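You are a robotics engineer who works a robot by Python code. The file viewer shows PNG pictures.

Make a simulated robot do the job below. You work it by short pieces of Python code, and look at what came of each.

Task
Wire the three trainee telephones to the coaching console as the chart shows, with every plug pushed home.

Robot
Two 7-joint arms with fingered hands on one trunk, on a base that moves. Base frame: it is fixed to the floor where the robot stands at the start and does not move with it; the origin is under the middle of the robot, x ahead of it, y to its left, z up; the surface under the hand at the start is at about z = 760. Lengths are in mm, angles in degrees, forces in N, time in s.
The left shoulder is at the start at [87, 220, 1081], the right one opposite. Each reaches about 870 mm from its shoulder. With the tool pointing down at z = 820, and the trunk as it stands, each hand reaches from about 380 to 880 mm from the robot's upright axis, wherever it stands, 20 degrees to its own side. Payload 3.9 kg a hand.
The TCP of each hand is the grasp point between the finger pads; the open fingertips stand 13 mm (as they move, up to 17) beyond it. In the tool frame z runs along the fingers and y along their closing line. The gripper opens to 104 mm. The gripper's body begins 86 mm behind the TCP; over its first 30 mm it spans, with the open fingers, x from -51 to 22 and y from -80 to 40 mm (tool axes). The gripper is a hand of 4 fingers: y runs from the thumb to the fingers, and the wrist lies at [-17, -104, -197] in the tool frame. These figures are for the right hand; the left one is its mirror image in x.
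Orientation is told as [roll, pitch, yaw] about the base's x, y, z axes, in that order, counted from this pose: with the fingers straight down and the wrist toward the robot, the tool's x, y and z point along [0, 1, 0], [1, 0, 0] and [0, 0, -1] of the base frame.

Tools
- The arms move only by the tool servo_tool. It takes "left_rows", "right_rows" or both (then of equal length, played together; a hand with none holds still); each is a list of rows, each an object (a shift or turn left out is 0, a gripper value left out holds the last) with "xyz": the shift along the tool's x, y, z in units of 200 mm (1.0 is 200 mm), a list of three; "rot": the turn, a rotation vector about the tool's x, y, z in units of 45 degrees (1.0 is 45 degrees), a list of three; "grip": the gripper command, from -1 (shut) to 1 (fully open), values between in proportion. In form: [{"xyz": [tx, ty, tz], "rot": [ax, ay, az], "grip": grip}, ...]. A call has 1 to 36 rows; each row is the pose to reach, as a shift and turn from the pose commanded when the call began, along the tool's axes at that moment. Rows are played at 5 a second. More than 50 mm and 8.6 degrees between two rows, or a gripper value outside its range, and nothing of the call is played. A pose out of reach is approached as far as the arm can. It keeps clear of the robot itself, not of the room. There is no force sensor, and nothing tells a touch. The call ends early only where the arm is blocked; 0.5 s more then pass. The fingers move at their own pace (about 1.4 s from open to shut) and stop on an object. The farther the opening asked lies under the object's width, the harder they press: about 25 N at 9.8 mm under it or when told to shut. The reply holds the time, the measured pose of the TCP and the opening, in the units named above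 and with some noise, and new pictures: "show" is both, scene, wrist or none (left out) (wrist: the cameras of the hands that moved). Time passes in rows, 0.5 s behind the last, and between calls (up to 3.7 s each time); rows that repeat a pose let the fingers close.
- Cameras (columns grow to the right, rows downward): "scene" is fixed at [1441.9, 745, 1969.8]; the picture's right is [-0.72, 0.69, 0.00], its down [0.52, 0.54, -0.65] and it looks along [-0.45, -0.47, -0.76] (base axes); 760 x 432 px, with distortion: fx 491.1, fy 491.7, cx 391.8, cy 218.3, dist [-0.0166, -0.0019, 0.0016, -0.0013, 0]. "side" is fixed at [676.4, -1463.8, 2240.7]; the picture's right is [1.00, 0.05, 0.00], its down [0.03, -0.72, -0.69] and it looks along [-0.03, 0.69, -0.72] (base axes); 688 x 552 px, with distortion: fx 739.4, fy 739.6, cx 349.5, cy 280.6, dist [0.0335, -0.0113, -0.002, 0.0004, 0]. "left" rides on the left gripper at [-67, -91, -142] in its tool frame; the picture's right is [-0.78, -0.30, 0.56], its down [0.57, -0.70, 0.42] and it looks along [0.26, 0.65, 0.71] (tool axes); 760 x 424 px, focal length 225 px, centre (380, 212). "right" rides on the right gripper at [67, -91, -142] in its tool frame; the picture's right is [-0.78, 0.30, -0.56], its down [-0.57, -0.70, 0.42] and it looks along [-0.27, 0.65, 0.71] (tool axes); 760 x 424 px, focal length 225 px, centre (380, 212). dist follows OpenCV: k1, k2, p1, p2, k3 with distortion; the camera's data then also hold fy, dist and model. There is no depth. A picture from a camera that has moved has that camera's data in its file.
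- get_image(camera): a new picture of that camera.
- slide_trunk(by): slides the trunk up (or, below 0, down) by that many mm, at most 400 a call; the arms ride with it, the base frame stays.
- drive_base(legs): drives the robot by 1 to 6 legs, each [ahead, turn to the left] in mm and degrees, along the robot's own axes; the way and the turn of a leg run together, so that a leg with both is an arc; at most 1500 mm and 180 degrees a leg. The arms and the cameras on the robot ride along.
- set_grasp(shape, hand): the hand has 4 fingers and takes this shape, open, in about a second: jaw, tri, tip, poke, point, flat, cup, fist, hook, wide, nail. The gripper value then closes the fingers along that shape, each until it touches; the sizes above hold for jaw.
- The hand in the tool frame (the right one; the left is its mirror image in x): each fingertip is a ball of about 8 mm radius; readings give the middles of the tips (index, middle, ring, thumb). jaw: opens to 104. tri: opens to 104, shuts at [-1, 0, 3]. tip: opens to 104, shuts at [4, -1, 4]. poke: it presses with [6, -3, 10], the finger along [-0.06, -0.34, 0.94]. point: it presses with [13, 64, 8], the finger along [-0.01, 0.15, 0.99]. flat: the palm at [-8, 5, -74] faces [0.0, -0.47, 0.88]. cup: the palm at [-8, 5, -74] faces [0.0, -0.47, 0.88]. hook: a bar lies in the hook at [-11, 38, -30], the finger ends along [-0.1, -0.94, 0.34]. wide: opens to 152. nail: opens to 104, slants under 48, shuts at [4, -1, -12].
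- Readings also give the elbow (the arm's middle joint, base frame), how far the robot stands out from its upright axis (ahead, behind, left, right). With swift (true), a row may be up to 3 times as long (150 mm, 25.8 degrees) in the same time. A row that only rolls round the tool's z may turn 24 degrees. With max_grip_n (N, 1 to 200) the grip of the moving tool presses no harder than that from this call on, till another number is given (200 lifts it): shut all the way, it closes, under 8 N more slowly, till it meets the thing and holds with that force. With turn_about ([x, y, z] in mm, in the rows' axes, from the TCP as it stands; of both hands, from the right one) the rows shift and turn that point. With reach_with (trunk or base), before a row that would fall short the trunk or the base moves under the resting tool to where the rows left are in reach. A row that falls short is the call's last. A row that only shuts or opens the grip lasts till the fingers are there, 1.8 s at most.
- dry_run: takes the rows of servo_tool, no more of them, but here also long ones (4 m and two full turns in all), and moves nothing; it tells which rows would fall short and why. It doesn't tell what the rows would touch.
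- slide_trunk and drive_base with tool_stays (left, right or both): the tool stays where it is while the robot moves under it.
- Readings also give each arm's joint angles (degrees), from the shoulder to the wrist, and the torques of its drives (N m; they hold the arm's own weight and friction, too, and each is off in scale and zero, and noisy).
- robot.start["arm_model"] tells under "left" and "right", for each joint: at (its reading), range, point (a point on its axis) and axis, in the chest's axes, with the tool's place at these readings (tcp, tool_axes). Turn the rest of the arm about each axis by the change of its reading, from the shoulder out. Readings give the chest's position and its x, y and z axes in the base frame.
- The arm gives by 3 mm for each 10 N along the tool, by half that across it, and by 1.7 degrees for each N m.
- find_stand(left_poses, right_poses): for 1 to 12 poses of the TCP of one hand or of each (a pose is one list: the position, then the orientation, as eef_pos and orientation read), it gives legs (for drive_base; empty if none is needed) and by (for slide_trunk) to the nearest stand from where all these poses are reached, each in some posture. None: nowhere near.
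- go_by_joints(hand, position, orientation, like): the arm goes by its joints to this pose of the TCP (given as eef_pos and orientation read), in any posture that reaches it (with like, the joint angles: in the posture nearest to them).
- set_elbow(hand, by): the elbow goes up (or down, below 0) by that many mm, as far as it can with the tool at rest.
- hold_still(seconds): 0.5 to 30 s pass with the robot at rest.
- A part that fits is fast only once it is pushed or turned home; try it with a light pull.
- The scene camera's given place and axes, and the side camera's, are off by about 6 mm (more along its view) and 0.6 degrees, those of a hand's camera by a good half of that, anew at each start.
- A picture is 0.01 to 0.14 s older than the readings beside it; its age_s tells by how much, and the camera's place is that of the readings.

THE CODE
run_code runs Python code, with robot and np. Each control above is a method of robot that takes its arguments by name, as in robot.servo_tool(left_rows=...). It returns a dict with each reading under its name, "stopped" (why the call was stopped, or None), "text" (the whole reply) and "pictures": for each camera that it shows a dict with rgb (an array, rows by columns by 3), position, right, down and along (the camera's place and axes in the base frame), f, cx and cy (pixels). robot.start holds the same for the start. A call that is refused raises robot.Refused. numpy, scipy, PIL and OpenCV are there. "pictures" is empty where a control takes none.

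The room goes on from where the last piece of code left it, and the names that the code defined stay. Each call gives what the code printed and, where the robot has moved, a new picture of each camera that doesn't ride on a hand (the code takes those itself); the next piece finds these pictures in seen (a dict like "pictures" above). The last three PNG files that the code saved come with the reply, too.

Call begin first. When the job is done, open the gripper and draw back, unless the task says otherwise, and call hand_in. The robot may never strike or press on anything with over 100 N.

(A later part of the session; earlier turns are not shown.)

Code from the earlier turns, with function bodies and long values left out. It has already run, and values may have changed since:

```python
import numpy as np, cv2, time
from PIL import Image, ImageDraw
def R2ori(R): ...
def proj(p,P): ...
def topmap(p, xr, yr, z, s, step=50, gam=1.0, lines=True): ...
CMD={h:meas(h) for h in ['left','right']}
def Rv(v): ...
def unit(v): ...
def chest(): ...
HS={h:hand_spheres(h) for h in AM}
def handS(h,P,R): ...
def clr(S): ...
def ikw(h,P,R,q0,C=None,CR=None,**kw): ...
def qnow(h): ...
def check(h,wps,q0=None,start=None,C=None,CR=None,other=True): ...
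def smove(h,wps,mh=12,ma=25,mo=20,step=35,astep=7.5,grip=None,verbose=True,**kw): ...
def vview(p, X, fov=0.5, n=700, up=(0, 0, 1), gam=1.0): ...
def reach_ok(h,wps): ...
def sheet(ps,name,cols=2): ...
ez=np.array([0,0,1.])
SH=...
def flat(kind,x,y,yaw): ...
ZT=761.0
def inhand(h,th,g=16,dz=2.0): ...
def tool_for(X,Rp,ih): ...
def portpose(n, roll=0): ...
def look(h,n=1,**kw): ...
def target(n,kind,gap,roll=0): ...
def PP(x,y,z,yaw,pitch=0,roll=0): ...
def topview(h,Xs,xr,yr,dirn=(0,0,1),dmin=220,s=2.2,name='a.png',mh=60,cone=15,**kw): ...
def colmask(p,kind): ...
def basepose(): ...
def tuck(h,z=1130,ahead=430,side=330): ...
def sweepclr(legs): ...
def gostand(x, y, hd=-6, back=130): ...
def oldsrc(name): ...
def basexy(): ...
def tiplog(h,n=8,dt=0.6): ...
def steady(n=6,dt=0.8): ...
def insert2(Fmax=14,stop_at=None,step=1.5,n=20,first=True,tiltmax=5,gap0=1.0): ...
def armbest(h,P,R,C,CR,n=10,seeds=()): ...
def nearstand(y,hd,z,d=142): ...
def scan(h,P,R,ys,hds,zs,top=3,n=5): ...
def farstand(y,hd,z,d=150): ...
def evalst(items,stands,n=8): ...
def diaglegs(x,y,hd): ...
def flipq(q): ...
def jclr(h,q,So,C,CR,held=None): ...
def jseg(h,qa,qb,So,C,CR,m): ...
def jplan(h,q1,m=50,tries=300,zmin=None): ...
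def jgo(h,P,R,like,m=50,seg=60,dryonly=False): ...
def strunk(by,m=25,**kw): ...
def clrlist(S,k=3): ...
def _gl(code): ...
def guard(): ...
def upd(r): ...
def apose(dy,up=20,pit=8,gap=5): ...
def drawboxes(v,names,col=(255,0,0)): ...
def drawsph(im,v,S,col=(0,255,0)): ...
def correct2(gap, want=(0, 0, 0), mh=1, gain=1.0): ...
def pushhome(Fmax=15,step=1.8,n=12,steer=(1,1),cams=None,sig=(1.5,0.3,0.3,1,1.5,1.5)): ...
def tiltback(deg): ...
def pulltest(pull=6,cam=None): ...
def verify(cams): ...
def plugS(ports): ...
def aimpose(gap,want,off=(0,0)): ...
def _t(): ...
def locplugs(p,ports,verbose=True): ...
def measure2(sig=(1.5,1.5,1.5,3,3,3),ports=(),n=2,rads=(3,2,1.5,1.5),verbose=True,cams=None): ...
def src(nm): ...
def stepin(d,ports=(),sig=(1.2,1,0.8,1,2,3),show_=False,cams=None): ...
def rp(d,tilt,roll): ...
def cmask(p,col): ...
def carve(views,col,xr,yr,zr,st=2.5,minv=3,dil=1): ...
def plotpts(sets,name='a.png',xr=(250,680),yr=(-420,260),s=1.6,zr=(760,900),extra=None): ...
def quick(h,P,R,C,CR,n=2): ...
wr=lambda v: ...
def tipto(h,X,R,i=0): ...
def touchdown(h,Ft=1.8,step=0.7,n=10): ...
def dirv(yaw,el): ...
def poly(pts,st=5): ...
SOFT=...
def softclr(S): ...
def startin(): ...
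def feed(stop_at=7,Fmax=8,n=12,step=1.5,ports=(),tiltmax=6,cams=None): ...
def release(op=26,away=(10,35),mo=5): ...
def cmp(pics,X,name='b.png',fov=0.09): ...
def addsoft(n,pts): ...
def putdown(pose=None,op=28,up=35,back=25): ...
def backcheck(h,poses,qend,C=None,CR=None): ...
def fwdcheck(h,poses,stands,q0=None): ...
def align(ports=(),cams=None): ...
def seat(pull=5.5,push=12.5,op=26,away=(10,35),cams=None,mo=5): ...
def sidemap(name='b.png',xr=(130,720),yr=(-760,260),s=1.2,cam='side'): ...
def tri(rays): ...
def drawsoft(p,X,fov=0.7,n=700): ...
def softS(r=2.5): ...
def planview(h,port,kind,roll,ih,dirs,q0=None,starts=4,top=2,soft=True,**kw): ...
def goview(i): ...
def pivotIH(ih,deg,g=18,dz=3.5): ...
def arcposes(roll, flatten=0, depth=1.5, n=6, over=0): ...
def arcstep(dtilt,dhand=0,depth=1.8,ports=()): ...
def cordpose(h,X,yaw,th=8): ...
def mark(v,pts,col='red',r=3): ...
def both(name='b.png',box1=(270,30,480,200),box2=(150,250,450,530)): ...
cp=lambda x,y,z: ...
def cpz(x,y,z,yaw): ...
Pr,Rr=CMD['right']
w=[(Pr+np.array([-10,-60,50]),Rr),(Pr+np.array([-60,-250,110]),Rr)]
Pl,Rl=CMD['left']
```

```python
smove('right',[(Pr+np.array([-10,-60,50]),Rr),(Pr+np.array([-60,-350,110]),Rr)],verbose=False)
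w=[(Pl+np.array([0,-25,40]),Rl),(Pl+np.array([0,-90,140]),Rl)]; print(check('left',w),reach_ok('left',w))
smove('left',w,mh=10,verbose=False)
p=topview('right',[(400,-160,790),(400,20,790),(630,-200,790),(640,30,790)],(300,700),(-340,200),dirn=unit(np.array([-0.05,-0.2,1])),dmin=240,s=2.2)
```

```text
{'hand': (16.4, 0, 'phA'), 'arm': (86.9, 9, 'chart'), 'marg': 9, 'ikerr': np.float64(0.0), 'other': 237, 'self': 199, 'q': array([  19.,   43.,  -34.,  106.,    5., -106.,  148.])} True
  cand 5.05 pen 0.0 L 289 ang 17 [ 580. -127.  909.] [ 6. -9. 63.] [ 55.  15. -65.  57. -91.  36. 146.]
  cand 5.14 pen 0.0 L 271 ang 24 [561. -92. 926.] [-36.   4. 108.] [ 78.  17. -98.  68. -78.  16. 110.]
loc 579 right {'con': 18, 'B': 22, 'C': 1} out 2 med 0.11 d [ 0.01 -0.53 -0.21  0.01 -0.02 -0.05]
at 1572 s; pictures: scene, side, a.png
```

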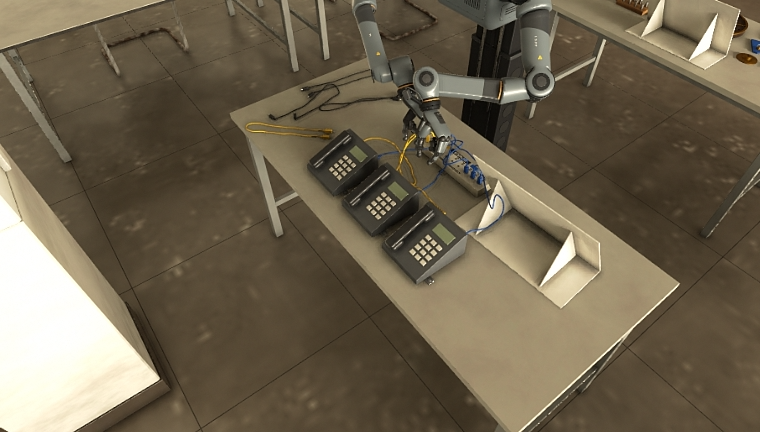

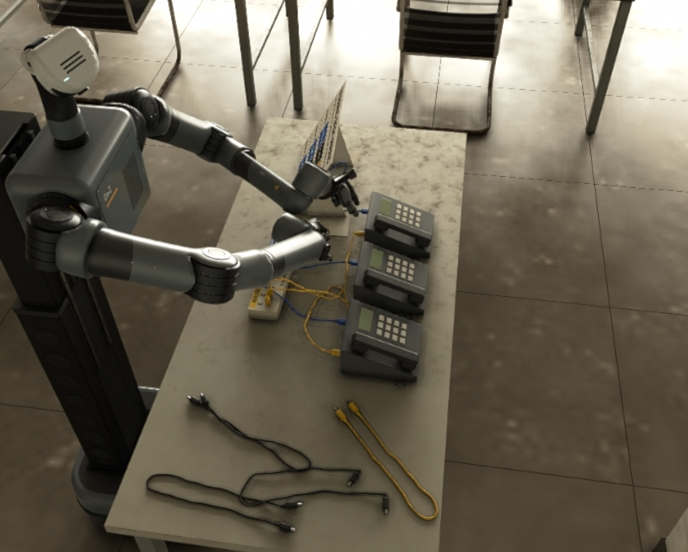

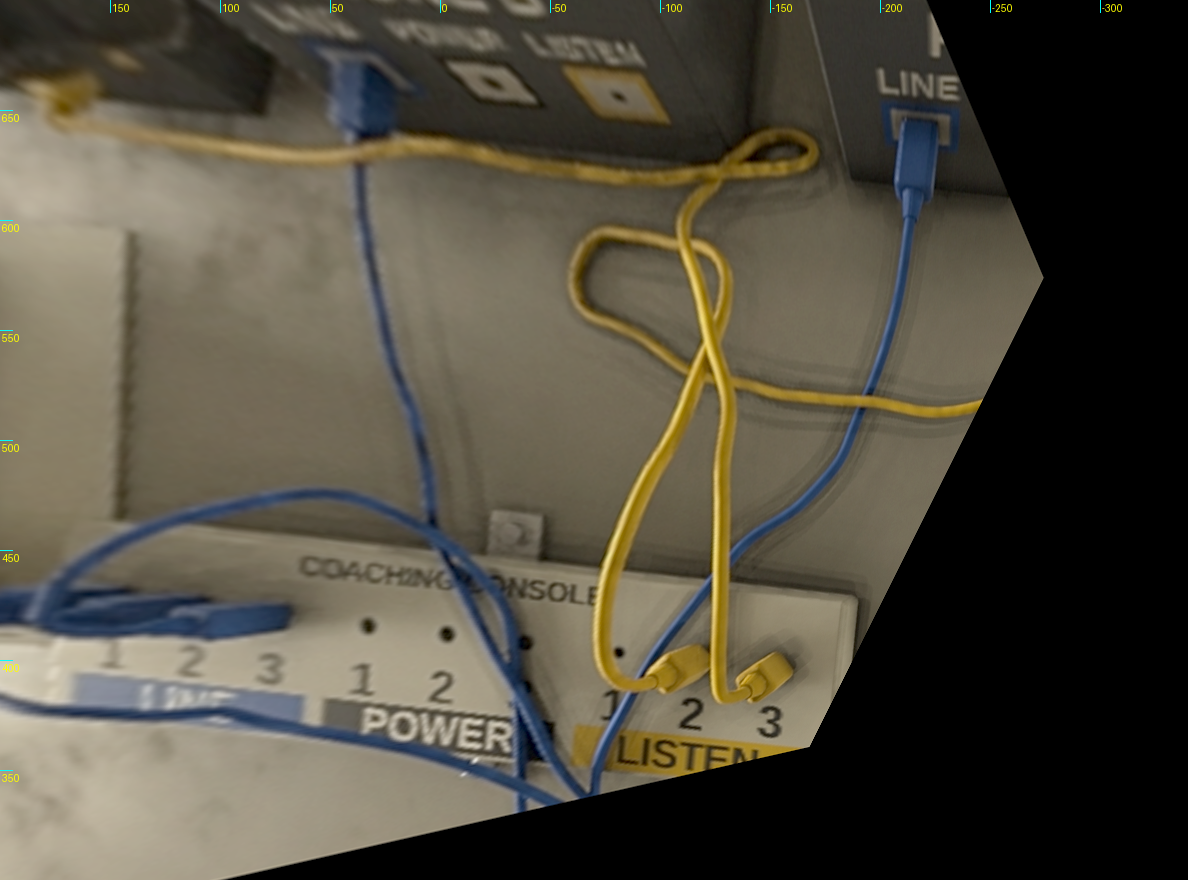

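```python
for n in ['carve','cmask','plotpts','drawsoft','softclr','softS','cordpose','tipto','touchdown','poly','inhand','target','portpose','PP','putdown']:
    try: src(n)
    except Exception as e: print(n,e)
for k,v in SOFT.items(): print(k,len(v),np.round(v[::max(1,len(v)//14)]).astype(int).tolist())
```

```text
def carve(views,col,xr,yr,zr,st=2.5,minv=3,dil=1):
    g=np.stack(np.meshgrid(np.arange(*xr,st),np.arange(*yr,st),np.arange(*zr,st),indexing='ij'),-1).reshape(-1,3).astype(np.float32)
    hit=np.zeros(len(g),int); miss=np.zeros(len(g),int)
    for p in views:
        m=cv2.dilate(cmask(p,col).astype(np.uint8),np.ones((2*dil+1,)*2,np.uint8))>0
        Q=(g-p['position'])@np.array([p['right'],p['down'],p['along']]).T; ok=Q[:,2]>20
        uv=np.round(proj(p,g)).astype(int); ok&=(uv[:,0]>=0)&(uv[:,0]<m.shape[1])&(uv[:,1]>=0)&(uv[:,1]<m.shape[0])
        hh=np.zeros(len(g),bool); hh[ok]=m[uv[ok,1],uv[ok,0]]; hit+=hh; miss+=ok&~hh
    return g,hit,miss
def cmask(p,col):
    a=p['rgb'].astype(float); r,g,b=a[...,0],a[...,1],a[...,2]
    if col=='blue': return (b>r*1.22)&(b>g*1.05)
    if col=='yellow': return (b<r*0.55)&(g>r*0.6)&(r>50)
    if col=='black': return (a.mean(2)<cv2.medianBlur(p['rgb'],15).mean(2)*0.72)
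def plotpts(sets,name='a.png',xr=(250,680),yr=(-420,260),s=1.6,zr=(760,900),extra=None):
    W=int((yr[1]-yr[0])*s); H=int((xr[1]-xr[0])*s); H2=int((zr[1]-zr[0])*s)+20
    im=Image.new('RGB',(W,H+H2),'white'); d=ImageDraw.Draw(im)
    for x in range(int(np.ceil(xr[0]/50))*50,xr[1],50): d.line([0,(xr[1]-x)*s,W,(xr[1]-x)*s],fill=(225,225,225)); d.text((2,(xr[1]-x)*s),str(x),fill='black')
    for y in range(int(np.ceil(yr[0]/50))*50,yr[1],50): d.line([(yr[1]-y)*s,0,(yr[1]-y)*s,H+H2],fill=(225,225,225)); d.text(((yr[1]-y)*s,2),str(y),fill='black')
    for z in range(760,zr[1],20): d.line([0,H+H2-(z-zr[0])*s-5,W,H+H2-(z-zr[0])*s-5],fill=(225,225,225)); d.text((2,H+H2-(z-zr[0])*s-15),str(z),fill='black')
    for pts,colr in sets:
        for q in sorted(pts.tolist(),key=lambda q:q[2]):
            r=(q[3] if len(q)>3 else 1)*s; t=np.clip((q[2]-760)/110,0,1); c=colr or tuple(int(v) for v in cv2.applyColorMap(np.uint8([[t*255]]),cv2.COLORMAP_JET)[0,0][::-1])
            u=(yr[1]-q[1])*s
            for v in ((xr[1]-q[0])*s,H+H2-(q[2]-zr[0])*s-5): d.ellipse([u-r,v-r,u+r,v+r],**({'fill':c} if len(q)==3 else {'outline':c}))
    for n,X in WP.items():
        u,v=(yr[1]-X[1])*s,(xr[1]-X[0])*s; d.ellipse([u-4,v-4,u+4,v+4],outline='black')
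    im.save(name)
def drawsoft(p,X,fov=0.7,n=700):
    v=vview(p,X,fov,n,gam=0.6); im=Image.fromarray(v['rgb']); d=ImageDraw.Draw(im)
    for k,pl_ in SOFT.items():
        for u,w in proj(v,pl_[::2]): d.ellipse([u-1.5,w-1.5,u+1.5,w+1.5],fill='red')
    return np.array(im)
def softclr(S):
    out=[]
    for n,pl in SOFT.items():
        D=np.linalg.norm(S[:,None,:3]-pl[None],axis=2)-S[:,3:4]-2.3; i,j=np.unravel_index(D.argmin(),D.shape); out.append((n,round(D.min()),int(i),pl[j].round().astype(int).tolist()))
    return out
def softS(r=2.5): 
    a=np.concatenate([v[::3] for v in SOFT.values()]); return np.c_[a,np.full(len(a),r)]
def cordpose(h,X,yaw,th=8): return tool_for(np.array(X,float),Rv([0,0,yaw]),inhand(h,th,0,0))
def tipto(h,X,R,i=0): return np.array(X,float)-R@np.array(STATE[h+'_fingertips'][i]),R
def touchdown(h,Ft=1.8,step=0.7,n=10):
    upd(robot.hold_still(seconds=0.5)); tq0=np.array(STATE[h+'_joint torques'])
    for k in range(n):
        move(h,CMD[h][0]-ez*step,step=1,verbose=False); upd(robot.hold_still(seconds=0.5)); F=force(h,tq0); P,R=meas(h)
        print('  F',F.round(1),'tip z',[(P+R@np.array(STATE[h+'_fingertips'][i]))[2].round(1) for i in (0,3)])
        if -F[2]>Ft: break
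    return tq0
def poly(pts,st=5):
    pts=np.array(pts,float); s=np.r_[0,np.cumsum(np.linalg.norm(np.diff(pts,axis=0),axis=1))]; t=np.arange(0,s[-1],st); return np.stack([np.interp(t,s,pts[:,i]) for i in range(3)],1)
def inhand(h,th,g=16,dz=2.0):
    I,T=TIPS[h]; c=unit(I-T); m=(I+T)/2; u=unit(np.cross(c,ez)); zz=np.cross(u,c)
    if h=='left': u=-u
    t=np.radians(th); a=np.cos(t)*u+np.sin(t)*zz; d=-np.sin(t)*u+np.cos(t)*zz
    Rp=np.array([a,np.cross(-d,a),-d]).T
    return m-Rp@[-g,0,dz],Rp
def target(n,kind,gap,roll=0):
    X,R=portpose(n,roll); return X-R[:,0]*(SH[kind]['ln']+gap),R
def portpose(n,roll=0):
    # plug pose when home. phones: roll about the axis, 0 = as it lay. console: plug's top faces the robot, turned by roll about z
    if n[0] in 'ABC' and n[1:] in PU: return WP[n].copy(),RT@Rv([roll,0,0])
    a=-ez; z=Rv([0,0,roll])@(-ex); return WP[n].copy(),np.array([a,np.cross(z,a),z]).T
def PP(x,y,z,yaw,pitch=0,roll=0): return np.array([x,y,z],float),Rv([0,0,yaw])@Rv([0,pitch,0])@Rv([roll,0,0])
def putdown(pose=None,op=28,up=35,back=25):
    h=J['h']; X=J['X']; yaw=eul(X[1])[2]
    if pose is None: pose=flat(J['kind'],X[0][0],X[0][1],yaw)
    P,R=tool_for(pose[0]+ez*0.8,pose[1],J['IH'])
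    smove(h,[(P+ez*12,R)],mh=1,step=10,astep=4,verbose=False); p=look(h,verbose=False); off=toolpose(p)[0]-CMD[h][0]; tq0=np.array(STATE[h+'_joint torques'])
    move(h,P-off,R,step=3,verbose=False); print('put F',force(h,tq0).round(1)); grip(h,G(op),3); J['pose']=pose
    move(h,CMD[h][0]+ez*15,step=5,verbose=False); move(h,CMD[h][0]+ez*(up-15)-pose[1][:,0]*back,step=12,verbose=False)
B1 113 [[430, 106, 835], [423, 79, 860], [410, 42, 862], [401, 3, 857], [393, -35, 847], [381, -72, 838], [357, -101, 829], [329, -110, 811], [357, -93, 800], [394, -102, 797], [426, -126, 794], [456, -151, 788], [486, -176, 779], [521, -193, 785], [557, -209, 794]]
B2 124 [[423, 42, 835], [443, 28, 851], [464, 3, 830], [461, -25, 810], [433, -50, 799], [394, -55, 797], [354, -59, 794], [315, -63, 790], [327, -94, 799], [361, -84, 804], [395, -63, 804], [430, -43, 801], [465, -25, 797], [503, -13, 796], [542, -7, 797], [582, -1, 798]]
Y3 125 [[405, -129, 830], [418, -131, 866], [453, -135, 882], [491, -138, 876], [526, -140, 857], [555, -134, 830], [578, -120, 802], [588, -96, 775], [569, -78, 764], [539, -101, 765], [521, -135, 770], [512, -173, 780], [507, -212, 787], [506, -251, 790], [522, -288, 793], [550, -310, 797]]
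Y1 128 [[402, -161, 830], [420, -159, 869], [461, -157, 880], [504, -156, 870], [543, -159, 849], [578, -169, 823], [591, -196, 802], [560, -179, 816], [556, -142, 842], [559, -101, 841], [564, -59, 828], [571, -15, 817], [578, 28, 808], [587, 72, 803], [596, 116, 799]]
at 1572 s; pictures: none, as the robot has not moved
```

```python
VS=[p]
Pr,Rr=CMD['right']
for d in ([-70,-90,10],[40,-110,20],[-60,-190,0]):
    w=[(Pr+np.array(d,float),Rr)]; c=check('right',w); print(c)
    if c['hand'][0]>25 and c['other']>20 and reach_ok('right',w):
        smove('right',w,verbose=False); VS.append(look('right'))
VS.append(look('left'))
g,hit,miss=carve(VS,'yellow',(380,670),(-330,140),(761,900),st=2.5)
m=(hit>=3)&(miss<=0)|(hit>=4)&(miss<=1); print(m.sum())
plotpts([(g[m],None)],'b.png',xr=(330,680),yr=(-340,160),s=2.2)
sheet([q['rgb'] for q in VS[1:]],'a.png',2) if False else None
```

```text
{'hand': (96.0, 8, 'phB'), 'arm': (240.7, 9, 'bLISTEN3'), 'marg': 24, 'ikerr': np.float64(0.3), 'other': 44, 'self': 201, 'q': array([  85.,   36., -104.,   97., -112.,   13.,  148.])}
loc 580 right {'con': 13, 'B': 6, 'C': 15} out 1 med 0.10 d [-0.47 -0.14  0.38 -0.03 -0.03 -0.01]
{'hand': (82.3, 0, 'phC'), 'arm': (231.8, 9, 'hsC'), 'marg': 36, 'ikerr': np.float64(0.3), 'other': 84, 'self': 219, 'q': array([ 71.,  34., -91.,  76., -66.,  22.,  87.])}
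loc 581 right {'con': 15, 'C': 18, 'tC': 4, 'kC': 6} out 1 med 0.13 d [ 0.35 -0.74  0.85  0.03 -0.04  0.01]
{'hand': (84.3, 0, 'phC'), 'arm': (235.2, 9, 'hsC'), 'marg': 42, 'ikerr': np.float64(0.0), 'other': 101, 'self': 219, 'q': array([ 71.,  54., -99., 102., -78.,  12.,  97.])}
loc 582 right {'con': 5, 'C': 20} out 2 med 0.09 d [-0.14 -0.52  0.25  0.03 -0.05 -0.04]
loc 583 left {'con': 7, 'tB': 2, 'tA': 1, 'kB': 12, 'kA': 12} out 4 med 0.13 d [ 0.82  0.14  0.65  0.1   0.04 -0.06]
17714
at 1578 s; pictures: scene, side, b.png
```

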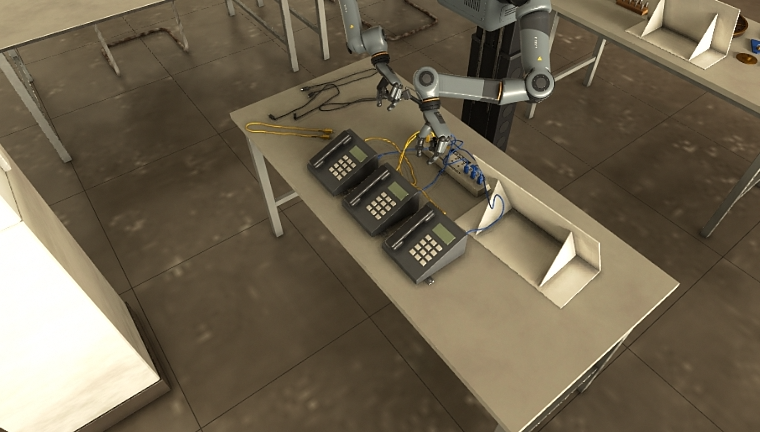

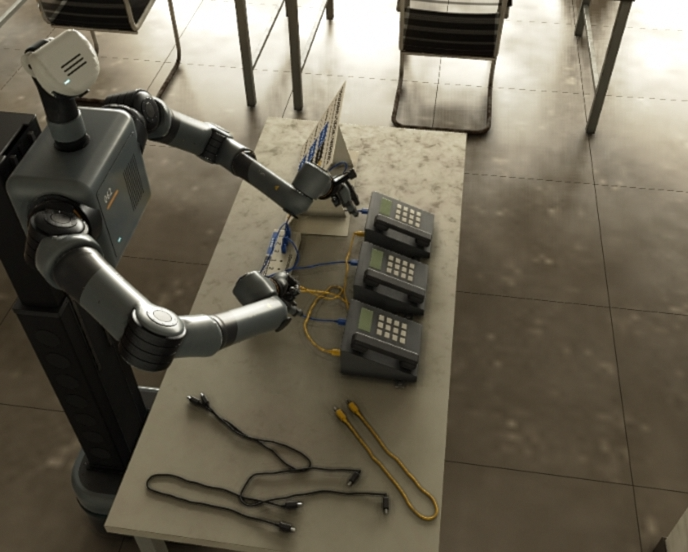

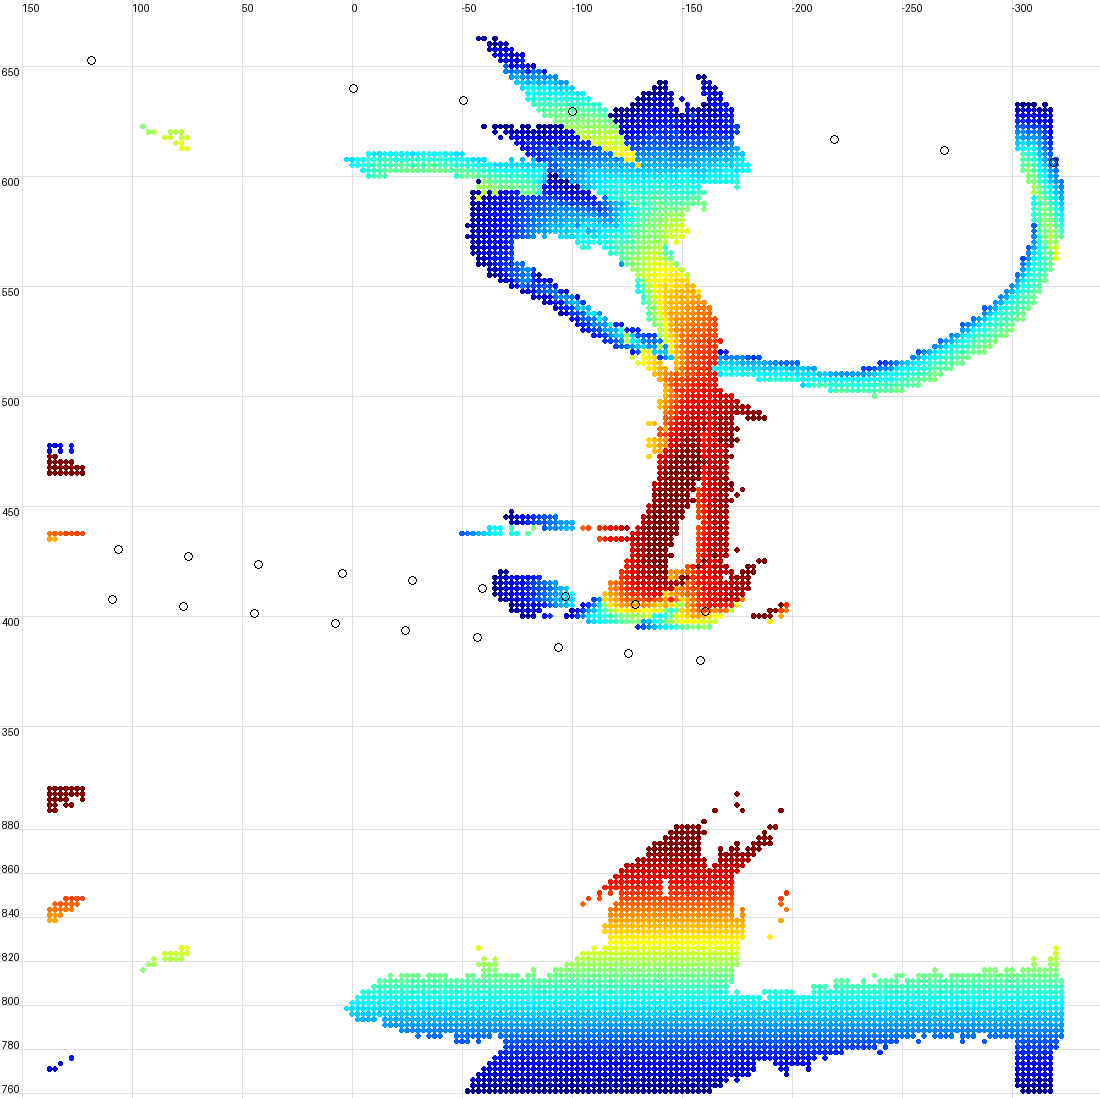

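```python
X0=np.array([590,-70,790.])
ims=[vview(q,X0,170/np.linalg.norm(q['position']-X0),600,gam=0.6)['rgb'] for q in VS]
for q in VS: print(q['position'].round())
Image.fromarray(np.vstack([np.hstack(ims[:3]),np.hstack(ims[3:]+[np.zeros_like(ims[0])])])).save('a.png')
```

```text
[ 450. -227. 1013.]
[ 380. -318. 1024.]
[ 491. -337. 1035.]
[ 391. -416. 1014.]
[ 623.  -48. 1139.]
at 1578 s; pictures: a.png
```

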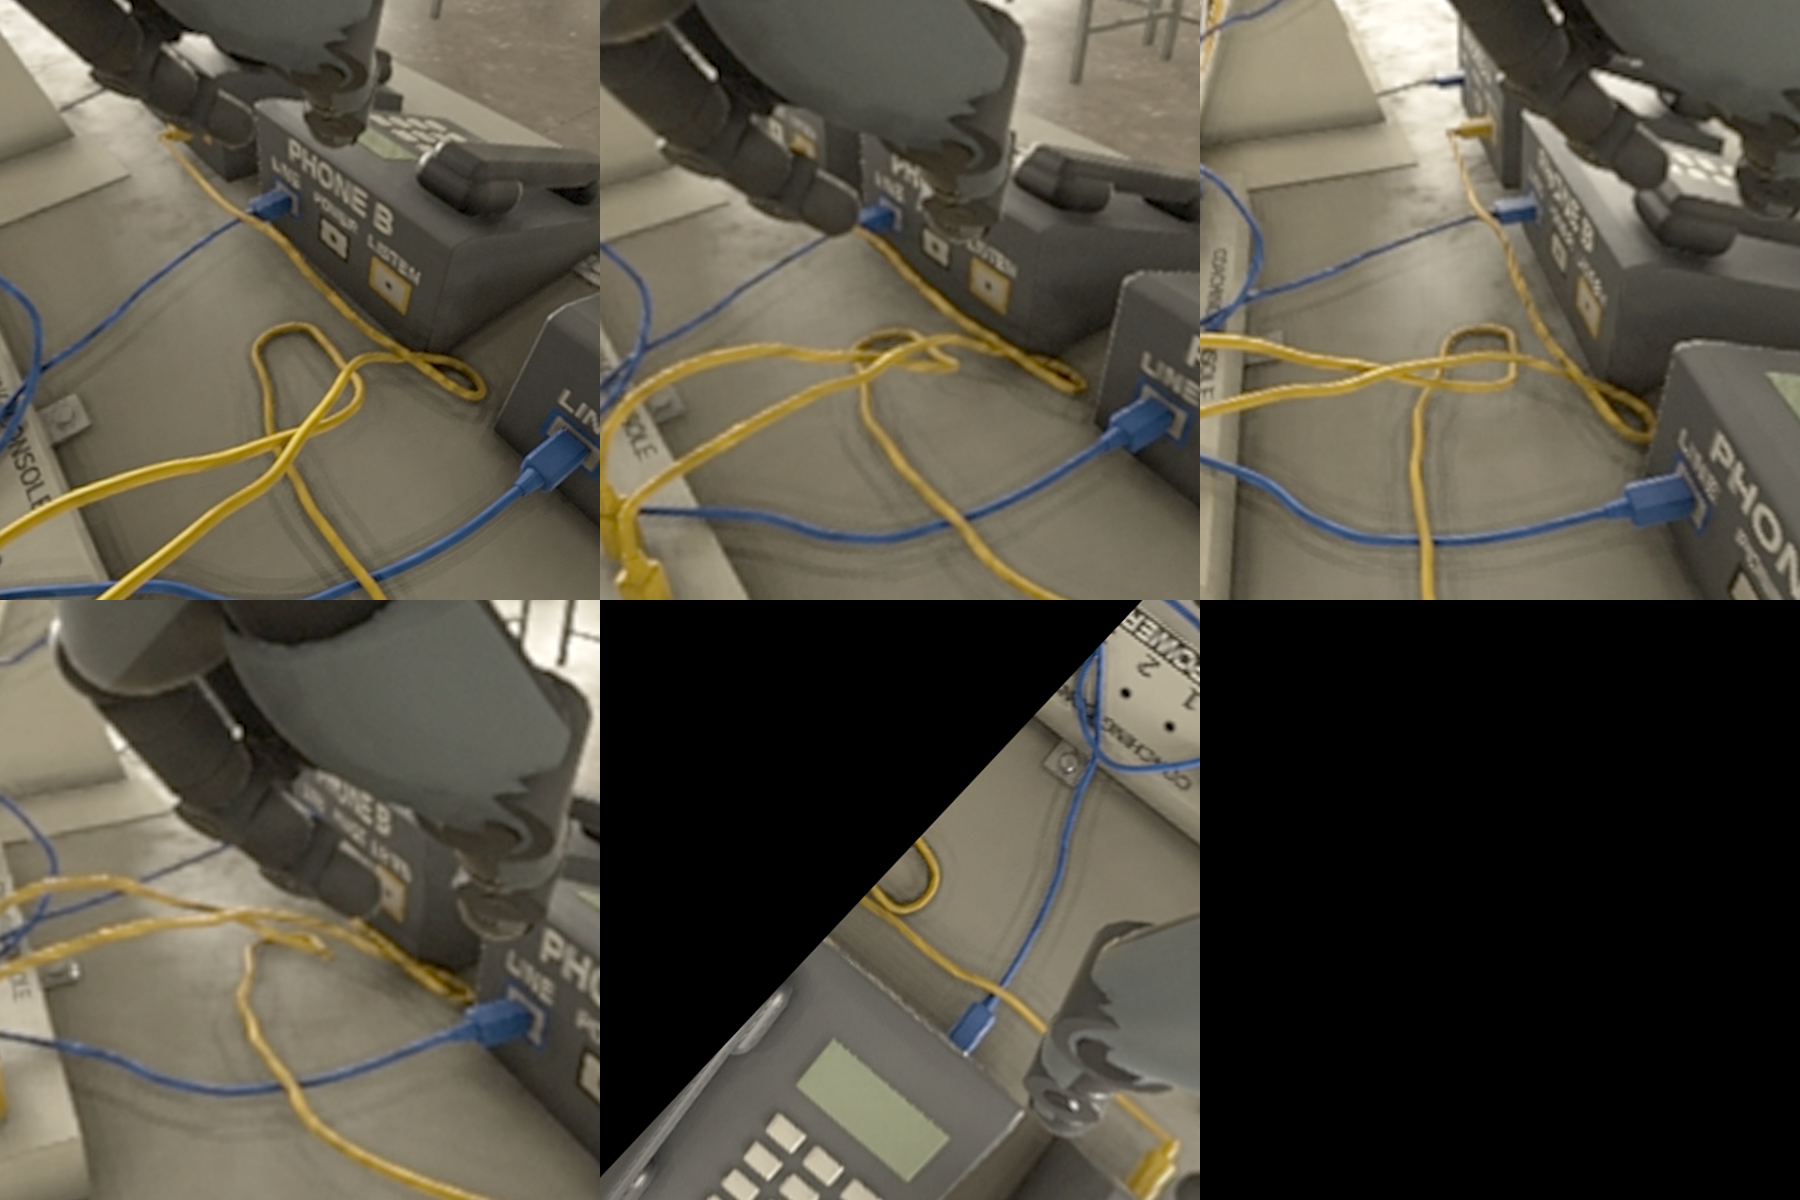

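```python
def skeldt(p,col):
    from scipy import ndimage as ndi
    m=cmask(p,col); d=ndi.distance_transform_edt(m); o=ndi.distance_transform_edt(~m)
    return cv2.GaussianBlur((np.minimum(o,5)-np.minimum(d,2)*0.8).astype(np.float32),(0,0),0.7)
def trace(v,uv,others,col,zr=(762,900),lam=0.02,dens=8):
    from scipy import ndimage as ndi
    uv=poly(np.c_[np.array(uv,float),np.zeros(len(uv))],dens)[:,:2]; zs=np.arange(*zr,1.0); D=[skeldt(q,col) for q in others]
    d=(uv[:,0:1]-v['cx'])/v['f']*v['right']+(uv[:,1:2]-v['cy'])/v['f']*v['down']+v['along']
    X=v['position']+d[:,None,:]*((zs[None,:]-v['position'][2])/d[:,2:3])[...,None]; C=np.zeros(X.shape[:2])
    for q,dd in zip(others,D):
        u=proj(q,X.reshape(-1,3)); C+=ndi.map_coordinates(dd,[u[:,1],u[:,0]],order=1,cval=2.0).reshape(C.shape)
    acc=C[0].copy(); bp=[]
    for i in range(1,len(uv)):
        T=acc[None,:]+lam*((X[i][:,None]-X[i-1][None])**2).sum(2); bp.append(T.argmin(1)); acc=T.min(1)+C[i]
    k=acc.argmin(); ks=[k]
    for b in bp[::-1]: k=b[k]; ks.append(k)
    return X[np.arange(len(uv)),ks[::-1]]
v0=vview(VS[0],X0,170/np.linalg.norm(VS[0]['position']-X0),600,gam=0.6); print(v0.keys())
T1=trace(v0,[(172,140),(195,178),(225,207),(260,222),(300,260),(345,305),(385,342),(420,365),(455,390),(478,398),(483,385),(460,365),(420,357),(370,358),(352,368),(325,405),(285,455),(230,500),(150,565),(110,598)],[VS[1],VS[2],VS[3],VS[4]],'yellow')
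print(T1[::4].round().astype(int).tolist())
T3=trace(v0,[(2,535),(80,485),(160,460),(260,445),(330,425),(358,400),(345,365),(310,328),(275,328),(255,350),(268,410),(285,460),(330,530),(375,595)],[VS[1],VS[2],VS[3],VS[4]],'yellow')
print(T3[::4].round().astype(int).tolist())
```

```text
dict_keys(['position', 'right', 'down', 'along', 'f', 'cx', 'cy', 'rgb'])
[[615, 97, 808], [616, 81, 793], [605, 39, 799], [604, 8, 801], [606, -18, 805], [606, -40, 801], [604, -62, 800], [603, -82, 797], [609, -95, 785], [607, -115, 785], [609, -132, 784], [611, -149, 783], [614, -163, 779], [630, -170, 771], [639, -152, 765], [628, -139, 769], [603, -133, 787], [580, -130, 803], [552, -140, 824], [531, -150, 838], [516, -156, 844], [502, -162, 852], [492, -162, 852], [481, -163, 856], [472, -164, 858], [463, -164, 859], [455, -164, 859], [448, -165, 859], [440, -164, 858]]
[[426, -135, 866], [434, -136, 868], [441, -138, 870], [449, -138, 869], [457, -141, 870], [465, -144, 868], [473, -145, 864], [482, -148, 859], [491, -151, 855], [502, -153, 849], [514, -156, 845], [530, -155, 831], [553, -147, 812], [575, -124, 789], [589, -96, 772], [594, -72, 764], [579, -59, 764], [560, -65, 762], [549, -85, 763], [536, -108, 773], [527, -126, 777], [522, -142, 779], [519, -158, 783], [516, -171, 784], [513, -184, 787], [511, -196, 791]]
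at 1578 s; pictures: none, as the robot has not moved
```

```python
addsoft('Y1',[[402,-161,830],[404,-163,848],[420,-164,858]]+T1[::-1][1::2].tolist()+[[615,119,799]])
addsoft('Y3',[[405,-129,830],[408,-131,852]]+T3[::2].tolist()+[[506,-251,795],[522,-288,797],[550,-310,798],[568,-315,798]])
Pl,Rl=CMD['left']; print(qnow('left'))
tuck('left')
pa=topview('right',[(320,-170,790),(320,20,790),(450,-170,790),(450,40,790)],(270,520),(-220,140),dirn=unit(np.array([0,-0.05,1])),dmin=220,s=3.2)
VC=[pa]
```

```text
[  19.7   43.8  -34.6  107.     6.5 -106.9  148.2]
  cand 4.75 pen 0.0 L 222 ang 15 [486. -64. 865.] [-24.  26. 106.] [  78.   -3.  -92.   56. -108.   47.  139.]
loc 584 right {'con': 24, 'B': 22} out 0 med 0.08 d [ 0.39 -0.72  0.11 -0.04 -0.05 -0.03]
at 1585 s; pictures: scene, side, a.png
```

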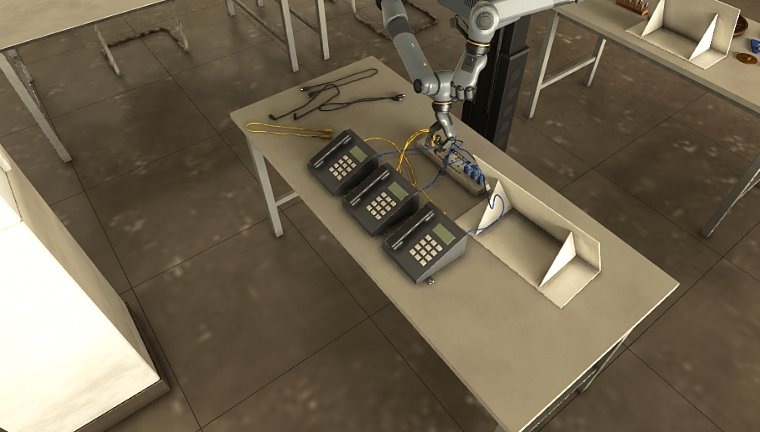

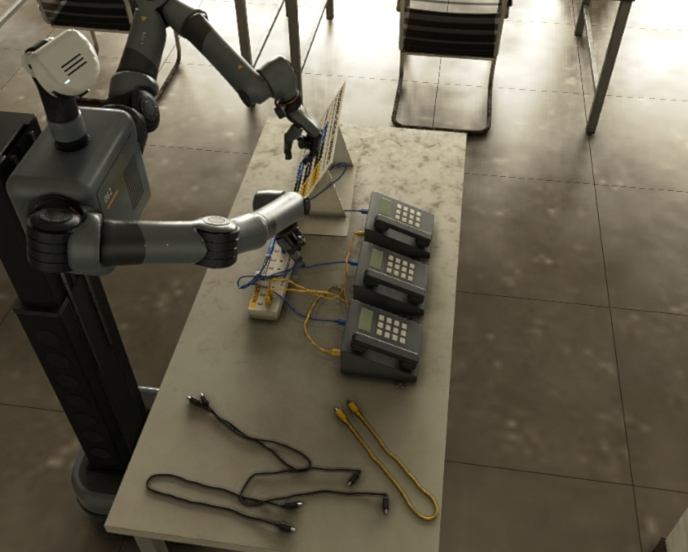

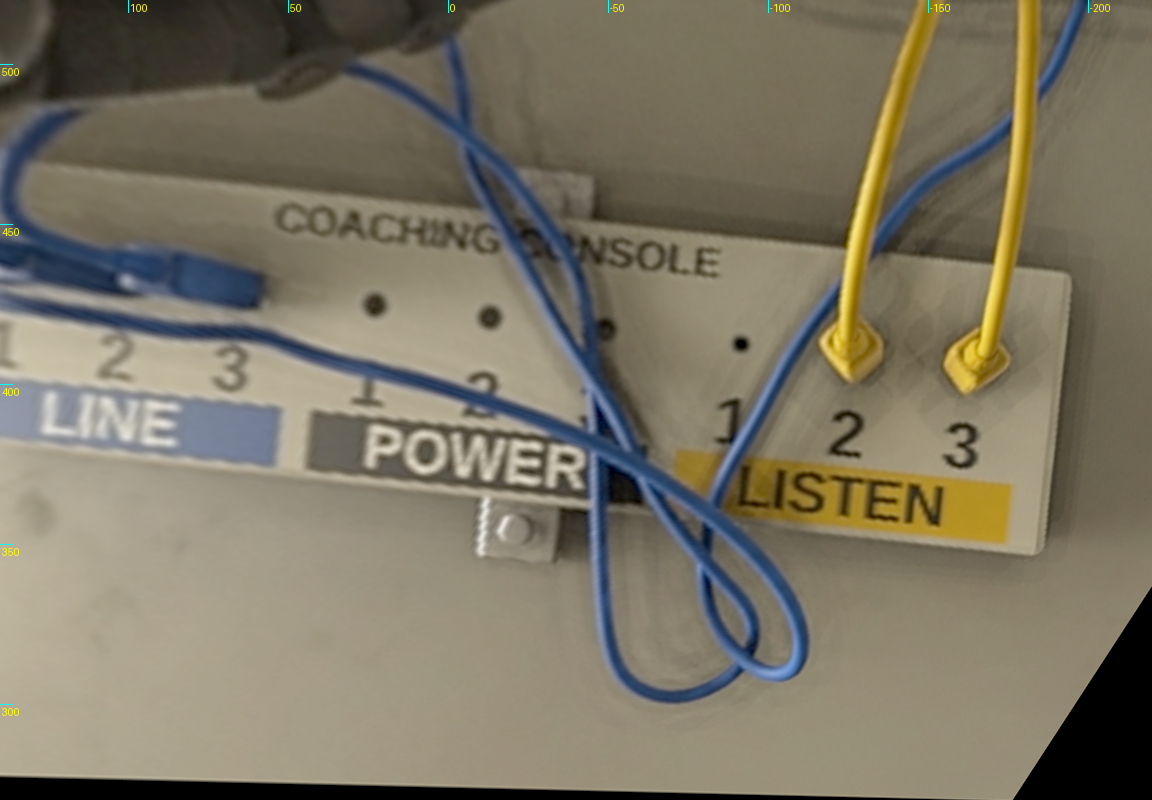

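```python
print(softclr(handS('right',*CMD['right'])))
Pr,Rr=CMD['right']; smove('right',[(Pr+np.array([0,-10,70]),Rr)],verbose=False); VC.append(look('right'))
smove('right',[(Pr+np.array([-90,-60,90]),Rr)],verbose=False); VC.append(look('right'))
def portscan(port,kind,hs=('left','right'),rolls=(-30,-15,0,15,30,45,60),th=33,g=18):
    for h in hs:
        for roll in rolls:
            P,R=tool_for(*target(port,kind,-SH[kind]['ln'],roll),inhand(h,th,g,3.5)); S=handS(h,P,R)
            print(h,roll,clr(S),[(n,d,i) for n,d,i,_ in softclr(S) if d<12])
portscan('LISTEN1','LISTEN')
src('handS'); print(len(HS['left']),HS['right'].round().astype(int).tolist())
```

```text
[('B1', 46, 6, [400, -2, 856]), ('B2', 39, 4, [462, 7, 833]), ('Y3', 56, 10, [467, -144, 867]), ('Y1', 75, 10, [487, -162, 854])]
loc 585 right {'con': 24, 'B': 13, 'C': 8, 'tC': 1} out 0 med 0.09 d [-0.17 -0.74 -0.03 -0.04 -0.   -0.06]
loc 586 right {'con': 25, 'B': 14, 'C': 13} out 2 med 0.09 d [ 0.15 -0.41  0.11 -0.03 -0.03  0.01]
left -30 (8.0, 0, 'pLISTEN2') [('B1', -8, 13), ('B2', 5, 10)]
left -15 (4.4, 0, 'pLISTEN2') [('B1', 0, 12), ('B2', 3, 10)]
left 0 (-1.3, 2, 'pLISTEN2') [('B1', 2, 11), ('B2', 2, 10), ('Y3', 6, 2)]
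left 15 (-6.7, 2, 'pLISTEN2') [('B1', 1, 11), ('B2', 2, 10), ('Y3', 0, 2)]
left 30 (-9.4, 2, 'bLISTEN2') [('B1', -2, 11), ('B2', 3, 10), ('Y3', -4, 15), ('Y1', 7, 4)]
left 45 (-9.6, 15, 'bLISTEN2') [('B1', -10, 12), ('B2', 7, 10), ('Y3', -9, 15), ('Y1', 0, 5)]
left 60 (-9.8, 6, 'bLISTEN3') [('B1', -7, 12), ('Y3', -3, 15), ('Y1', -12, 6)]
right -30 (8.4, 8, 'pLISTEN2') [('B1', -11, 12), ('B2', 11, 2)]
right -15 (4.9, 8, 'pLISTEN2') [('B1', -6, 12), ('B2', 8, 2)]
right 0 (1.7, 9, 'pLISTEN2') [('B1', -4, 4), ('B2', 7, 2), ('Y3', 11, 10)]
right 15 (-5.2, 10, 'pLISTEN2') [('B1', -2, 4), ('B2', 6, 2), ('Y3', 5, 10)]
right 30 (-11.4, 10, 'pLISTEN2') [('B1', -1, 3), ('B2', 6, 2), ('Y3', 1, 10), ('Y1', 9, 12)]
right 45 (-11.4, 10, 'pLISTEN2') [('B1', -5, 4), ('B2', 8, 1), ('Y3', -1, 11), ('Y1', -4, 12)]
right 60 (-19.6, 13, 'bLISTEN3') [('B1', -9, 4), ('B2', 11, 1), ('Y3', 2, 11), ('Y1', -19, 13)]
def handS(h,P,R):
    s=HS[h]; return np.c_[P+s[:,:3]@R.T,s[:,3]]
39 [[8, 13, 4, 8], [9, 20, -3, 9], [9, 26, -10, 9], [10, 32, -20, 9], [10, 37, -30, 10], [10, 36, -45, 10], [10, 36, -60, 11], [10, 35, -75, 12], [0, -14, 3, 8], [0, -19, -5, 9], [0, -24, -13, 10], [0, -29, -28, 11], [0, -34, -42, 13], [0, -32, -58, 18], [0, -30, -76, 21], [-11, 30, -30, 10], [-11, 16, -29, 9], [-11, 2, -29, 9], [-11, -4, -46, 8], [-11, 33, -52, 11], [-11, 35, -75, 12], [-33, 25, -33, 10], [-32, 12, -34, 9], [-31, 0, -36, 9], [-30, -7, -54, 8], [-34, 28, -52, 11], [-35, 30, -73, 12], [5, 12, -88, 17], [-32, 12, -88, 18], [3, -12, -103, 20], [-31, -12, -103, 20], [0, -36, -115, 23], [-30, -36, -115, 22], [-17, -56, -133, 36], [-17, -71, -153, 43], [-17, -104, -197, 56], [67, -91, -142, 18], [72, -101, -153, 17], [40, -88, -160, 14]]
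at 1588 s; pictures: scene, side
```

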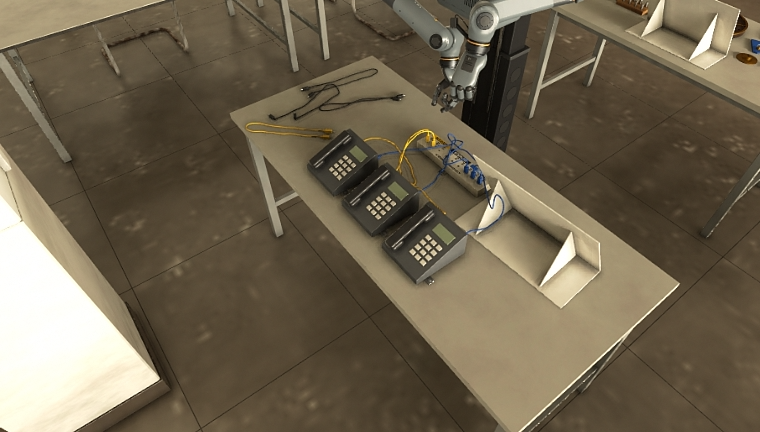

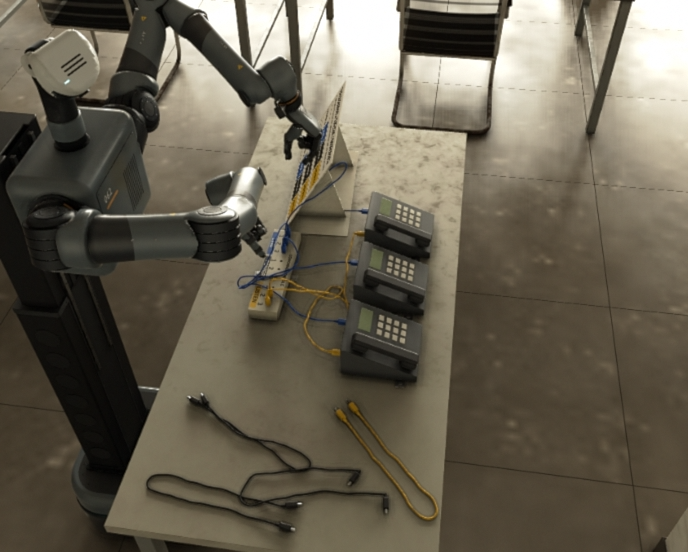

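```python
h='right'; ih=inhand(h,33,18,3.5); print(chest()[0],basexy())
pk=flat('LISTEN',628,-447,128)
def ypath(ih,pk,port,kind,roll):
    Xp,Rp=portpose(port,roll)
    return [tool_for(*pk,ih),tool_for(pk[0]+ez*120,pk[1],ih),tool_for(*PP(500,-300,930,140,45),ih),tool_for(Xp+ez*130,Rp,ih),tool_for(Xp,Rp,ih)]
ps=ypath(ih,pk,'LISTEN1','LISTEN',-20)
for P,R in ps: print(P.round(),R2ori(R).round())
for st in [(20,-261,-6,1297),(-50,-261,-6,1250),(-50,-180,-6,1250),(-50,-120,-6,1250),(-50,-120,-6,1150),(0,-120,-6,1200),(-100,-120,-6,1150),(-50,-50,-6,1150)]:
    C2=np.array([st[0],st[1],st[3]],float); CR2=Rv([0,0,st[2]])
    b=armbest(h,*ps[-1],C2,CR2,6); print(st,'port',b)
    if b: fwdcheck(h,ps[::-1],[st],b[2])
```

```text
[  22.2 -259.1 1292.7] [  20.6 -260.8   -5.2]
[ 642. -466.  771.] [32.  7. 24.]
[ 642. -466.  891.] [32.  7. 24.]
[ 510. -309.  949.] [-11.  -5.  35.]
[405. -96. 946.] [-56. -14.  57.]
[405. -96. 816.] [-56. -14.  57.]
(20, -261, -6, 1297) port (-6, 111, [31, -6, -107, 63, -45, -76, 60])
(20, -261, -6, 1297) e 0 [31, -6, -107, 63, -45, -76, 60] marg 19 self -6 ik 14.8 arm (127.8, 'table') [49, 17, -35, 24, 91, -55, -33]
(-50, -261, -6, 1250) port (41, 113, [51, -3, -93, 80, 154, 78, -137])
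(-50, -261, -6, 1250) e 0 [51, -3, -93, 80, 154, 78, -137] marg 2 self 11 ik 215.1 arm (121.9, 'hsC') [64, 3, 37, 4, 162, 41, -170]
(-50, -180, -6, 1250) port (61, 107, [31, 13, -93, 82, -49, -68, 50])
(-50, -180, -6, 1250) e 0 [31, 13, -93, 82, -49, -68, 50] marg 2 self 63 ik 594.0 arm (123.6, 'table') [75, 9, -23, 4, 92, -65, -59]
(-50, -120, -6, 1250) port (69, 108, [32, 24, -94, 91, -50, -67, 53])
(-50, -120, -6, 1250) e 0 [32, 24, -94, 91, -50, -67, 53] marg 2 self 71 ik 308.3 arm (125.2, 'table') [37, 37, -33, 62, 89, -67, -21]
(-50, -120, -6, 1150) port (77, 114, [73, 25, -118, 113, -19, -89, 69])
(-50, -120, -6, 1150) e 0 [73, 25, -118, 113, -19, -89, 69] marg 2 self 77 ik 178.2 arm (131.3, 'table') [66, 26, -33, 11, 95, -74, -37]
(0, -120, -6, 1200) port (27, 115, [68, 18, -126, 109, -22, -95, 74])
(0, -120, -6, 1200) e 0 [68, 18, -126, 109, -22, -95, 74] marg 2 self 27 ik 41.8 arm (132.8, 'table') [65, 24, -28, 4, 93, -71, -47]
(-100, -120, -6, 1150) port (115, 115, [76, 26, -117, 107, -16, -81, 71])
(-100, -120, -6, 1150) e 0 [76, 26, -117, 107, -16, -81, 71] marg 2 self 113 ik 770.7 arm (133.1, 'table') [54, 34, -35, 40, 95, -74, -22]
(-50, -50, -6, 1150) port (32, 132, [121, -6, -133, 118, -156, 87, -69])
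(-50, -50, -6, 1150) e 0 [121, -6, -133, 118, -156, 87, -69] marg 2 self 84 ik 268.2 arm (150.1, 'table') [-64, 145, 31, 91, -51, 11, -170]
at 1588 s; pictures: none, as the robot has not moved
```

```python
import time; t0=time.time()
for h in ('right','left'):
    ih=inhand(h,33,18,3.5); pa_=tool_for(*flat('LISTEN',615,-457,128),ih); pb_=tool_for(*portpose('LISTEN1',-18),ih)
    for y in (-180,-261,-340):
        r1=[(z,quick(h,*pa_,*nearstand(y,-6,z))) for z in (1100,1200)]
        r2=[(d,z,quick(h,*pb_,*nearstand(y,-6,z,142+d))) for d in (80,180) for z in (1120,1220)]
        print(h,y,r1,r2,round(time.time()-t0))
```

```text
right -180 [(1100, 141), (1200, 143)] [(80, 1120, 68), (80, 1220, 68), (180, 1120, 110), (180, 1220, 107)] 0
right -261 [(1100, 140), (1200, 145)] [(80, 1120, 69), (80, 1220, 69), (180, 1120, 106), (180, 1220, 79)] 1
right -340 [(1100, 138), (1200, 146)] [(80, 1120, 47), (80, 1220, -99), (180, 1120, 41), (180, 1220, -99)] 1
left -180 [(1100, -99), (1200, -99)] [(80, 1120, 97), (80, 1220, 112), (180, 1120, 109), (180, 1220, 119)] 2
left -261 [(1100, -99), (1200, -99)] [(80, 1120, 98), (80, 1220, 114), (180, 1120, 116), (180, 1220, 121)] 2
left -340 [(1100, -99), (1200, -99)] [(80, 1120, 112), (80, 1220, 118), (180, 1120, 119), (180, 1220, 122)] 2
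at 1588 s; pictures: none, as the robot has not moved
```

```python
src('strunk'); src('drive'); src('backcheck')
h='right'; ih=inhand(h,33,18,3.5); Xp,Rp=portpose('LISTEN1',-18)
mid=tool_for(*PP(470,-290,930,140,50),ih)
ph2=[tool_for(Xp,Rp,ih),tool_for(Xp+ez*140,Rp,ih),mid]
for st in [(-130,-245,-6,1120),(-130,-245,-6,1170)]:
    C2=np.array([st[0],st[1],st[3]],float); CR2=Rv([0,0,st[2]]); b=armbest(h,*ph2[0],C2,CR2,8); print(b); fwdcheck(h,ph2,[st],b[2])
ph1=[tool_for(*flat('LISTEN',615,-457,128),ih),tool_for(*PP(615,-457,890,128),ih),mid]
for st in [(22,-260,-6,1120),(22,-260,-6,1170)]:
    C2=np.array([st[0],st[1],st[3]],float); CR2=Rv([0,0,st[2]]); b=armbest(h,*ph1[0],C2,CR2,8); print(b); fwdcheck(h,ph1,[st],b[2])
print(qnow('right'),qnow('left'),CMD['left'][0])
```

```text
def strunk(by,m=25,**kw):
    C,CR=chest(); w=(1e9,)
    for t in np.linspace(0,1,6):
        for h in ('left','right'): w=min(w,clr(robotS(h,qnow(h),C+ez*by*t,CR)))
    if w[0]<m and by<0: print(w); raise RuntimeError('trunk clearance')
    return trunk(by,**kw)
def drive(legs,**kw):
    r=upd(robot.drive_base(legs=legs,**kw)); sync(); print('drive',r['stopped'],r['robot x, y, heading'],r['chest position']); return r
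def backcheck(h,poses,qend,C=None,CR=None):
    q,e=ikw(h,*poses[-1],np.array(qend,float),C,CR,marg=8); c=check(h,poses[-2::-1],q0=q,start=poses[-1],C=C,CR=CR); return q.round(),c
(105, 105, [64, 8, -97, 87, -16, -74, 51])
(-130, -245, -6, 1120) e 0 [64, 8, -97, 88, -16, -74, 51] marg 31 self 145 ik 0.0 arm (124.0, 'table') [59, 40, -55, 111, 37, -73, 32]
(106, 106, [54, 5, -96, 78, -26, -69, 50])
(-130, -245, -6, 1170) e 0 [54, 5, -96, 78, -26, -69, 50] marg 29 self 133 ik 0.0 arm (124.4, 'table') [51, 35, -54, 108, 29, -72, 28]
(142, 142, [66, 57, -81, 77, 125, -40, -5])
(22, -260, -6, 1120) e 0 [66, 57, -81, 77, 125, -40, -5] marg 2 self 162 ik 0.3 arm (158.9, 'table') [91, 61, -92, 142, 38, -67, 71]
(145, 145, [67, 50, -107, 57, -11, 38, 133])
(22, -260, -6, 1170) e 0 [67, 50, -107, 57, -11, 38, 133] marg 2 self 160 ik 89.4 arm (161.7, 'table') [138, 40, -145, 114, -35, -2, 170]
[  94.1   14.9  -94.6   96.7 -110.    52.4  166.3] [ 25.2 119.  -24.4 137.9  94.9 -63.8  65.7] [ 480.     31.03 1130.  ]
at 1588 s; pictures: none, as the robot has not moved
```

```python
Pr,Rr=CMD['right']; smove('right',[(Pr+np.array([60,-200,110]),Rr)],verbose=False)
smove('left',[(CMD['left'][0]+np.array([-30,0,60]),CMD['left'][1])],verbose=False)
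P,R=tool_for(*PP(615,-457,960,128),ih)
q,e=ikw('right',P,R,np.array([66,57,-81,77,125,-40,-5.]),marg=8); print(q,e)
jgo('right',P,R,q)
strunk(-130); print(chest()[0],CMD['right'][0],CMD['left'][0])
p=look('right'); topmap(p,(520,760),(-620,-340),ZT+6,3.2,20,gam=0.65,lines=False).save('a.png')
```

```text
[ 67.54  60.43 -80.96  80.66 125.24 -40.34  -3.36] 0.007231283204504082
jgo [[96, 62, -93, 119, -91, 50, 135], [68, 60, -81, 81, 125, -40, -3]] 138
   now [ 65.5  60.9 -77.7  81.7 122.3 -41.1  -1.4]
trunk None [22.3, -260.4, 1163.5]
[  22.3 -260.4 1163.5] [ 629.  -476.3  834.7] [ 451.3   31.8 1060.7]
loc 587 right no features
at 1600 s; pictures: scene, side, a.png
```

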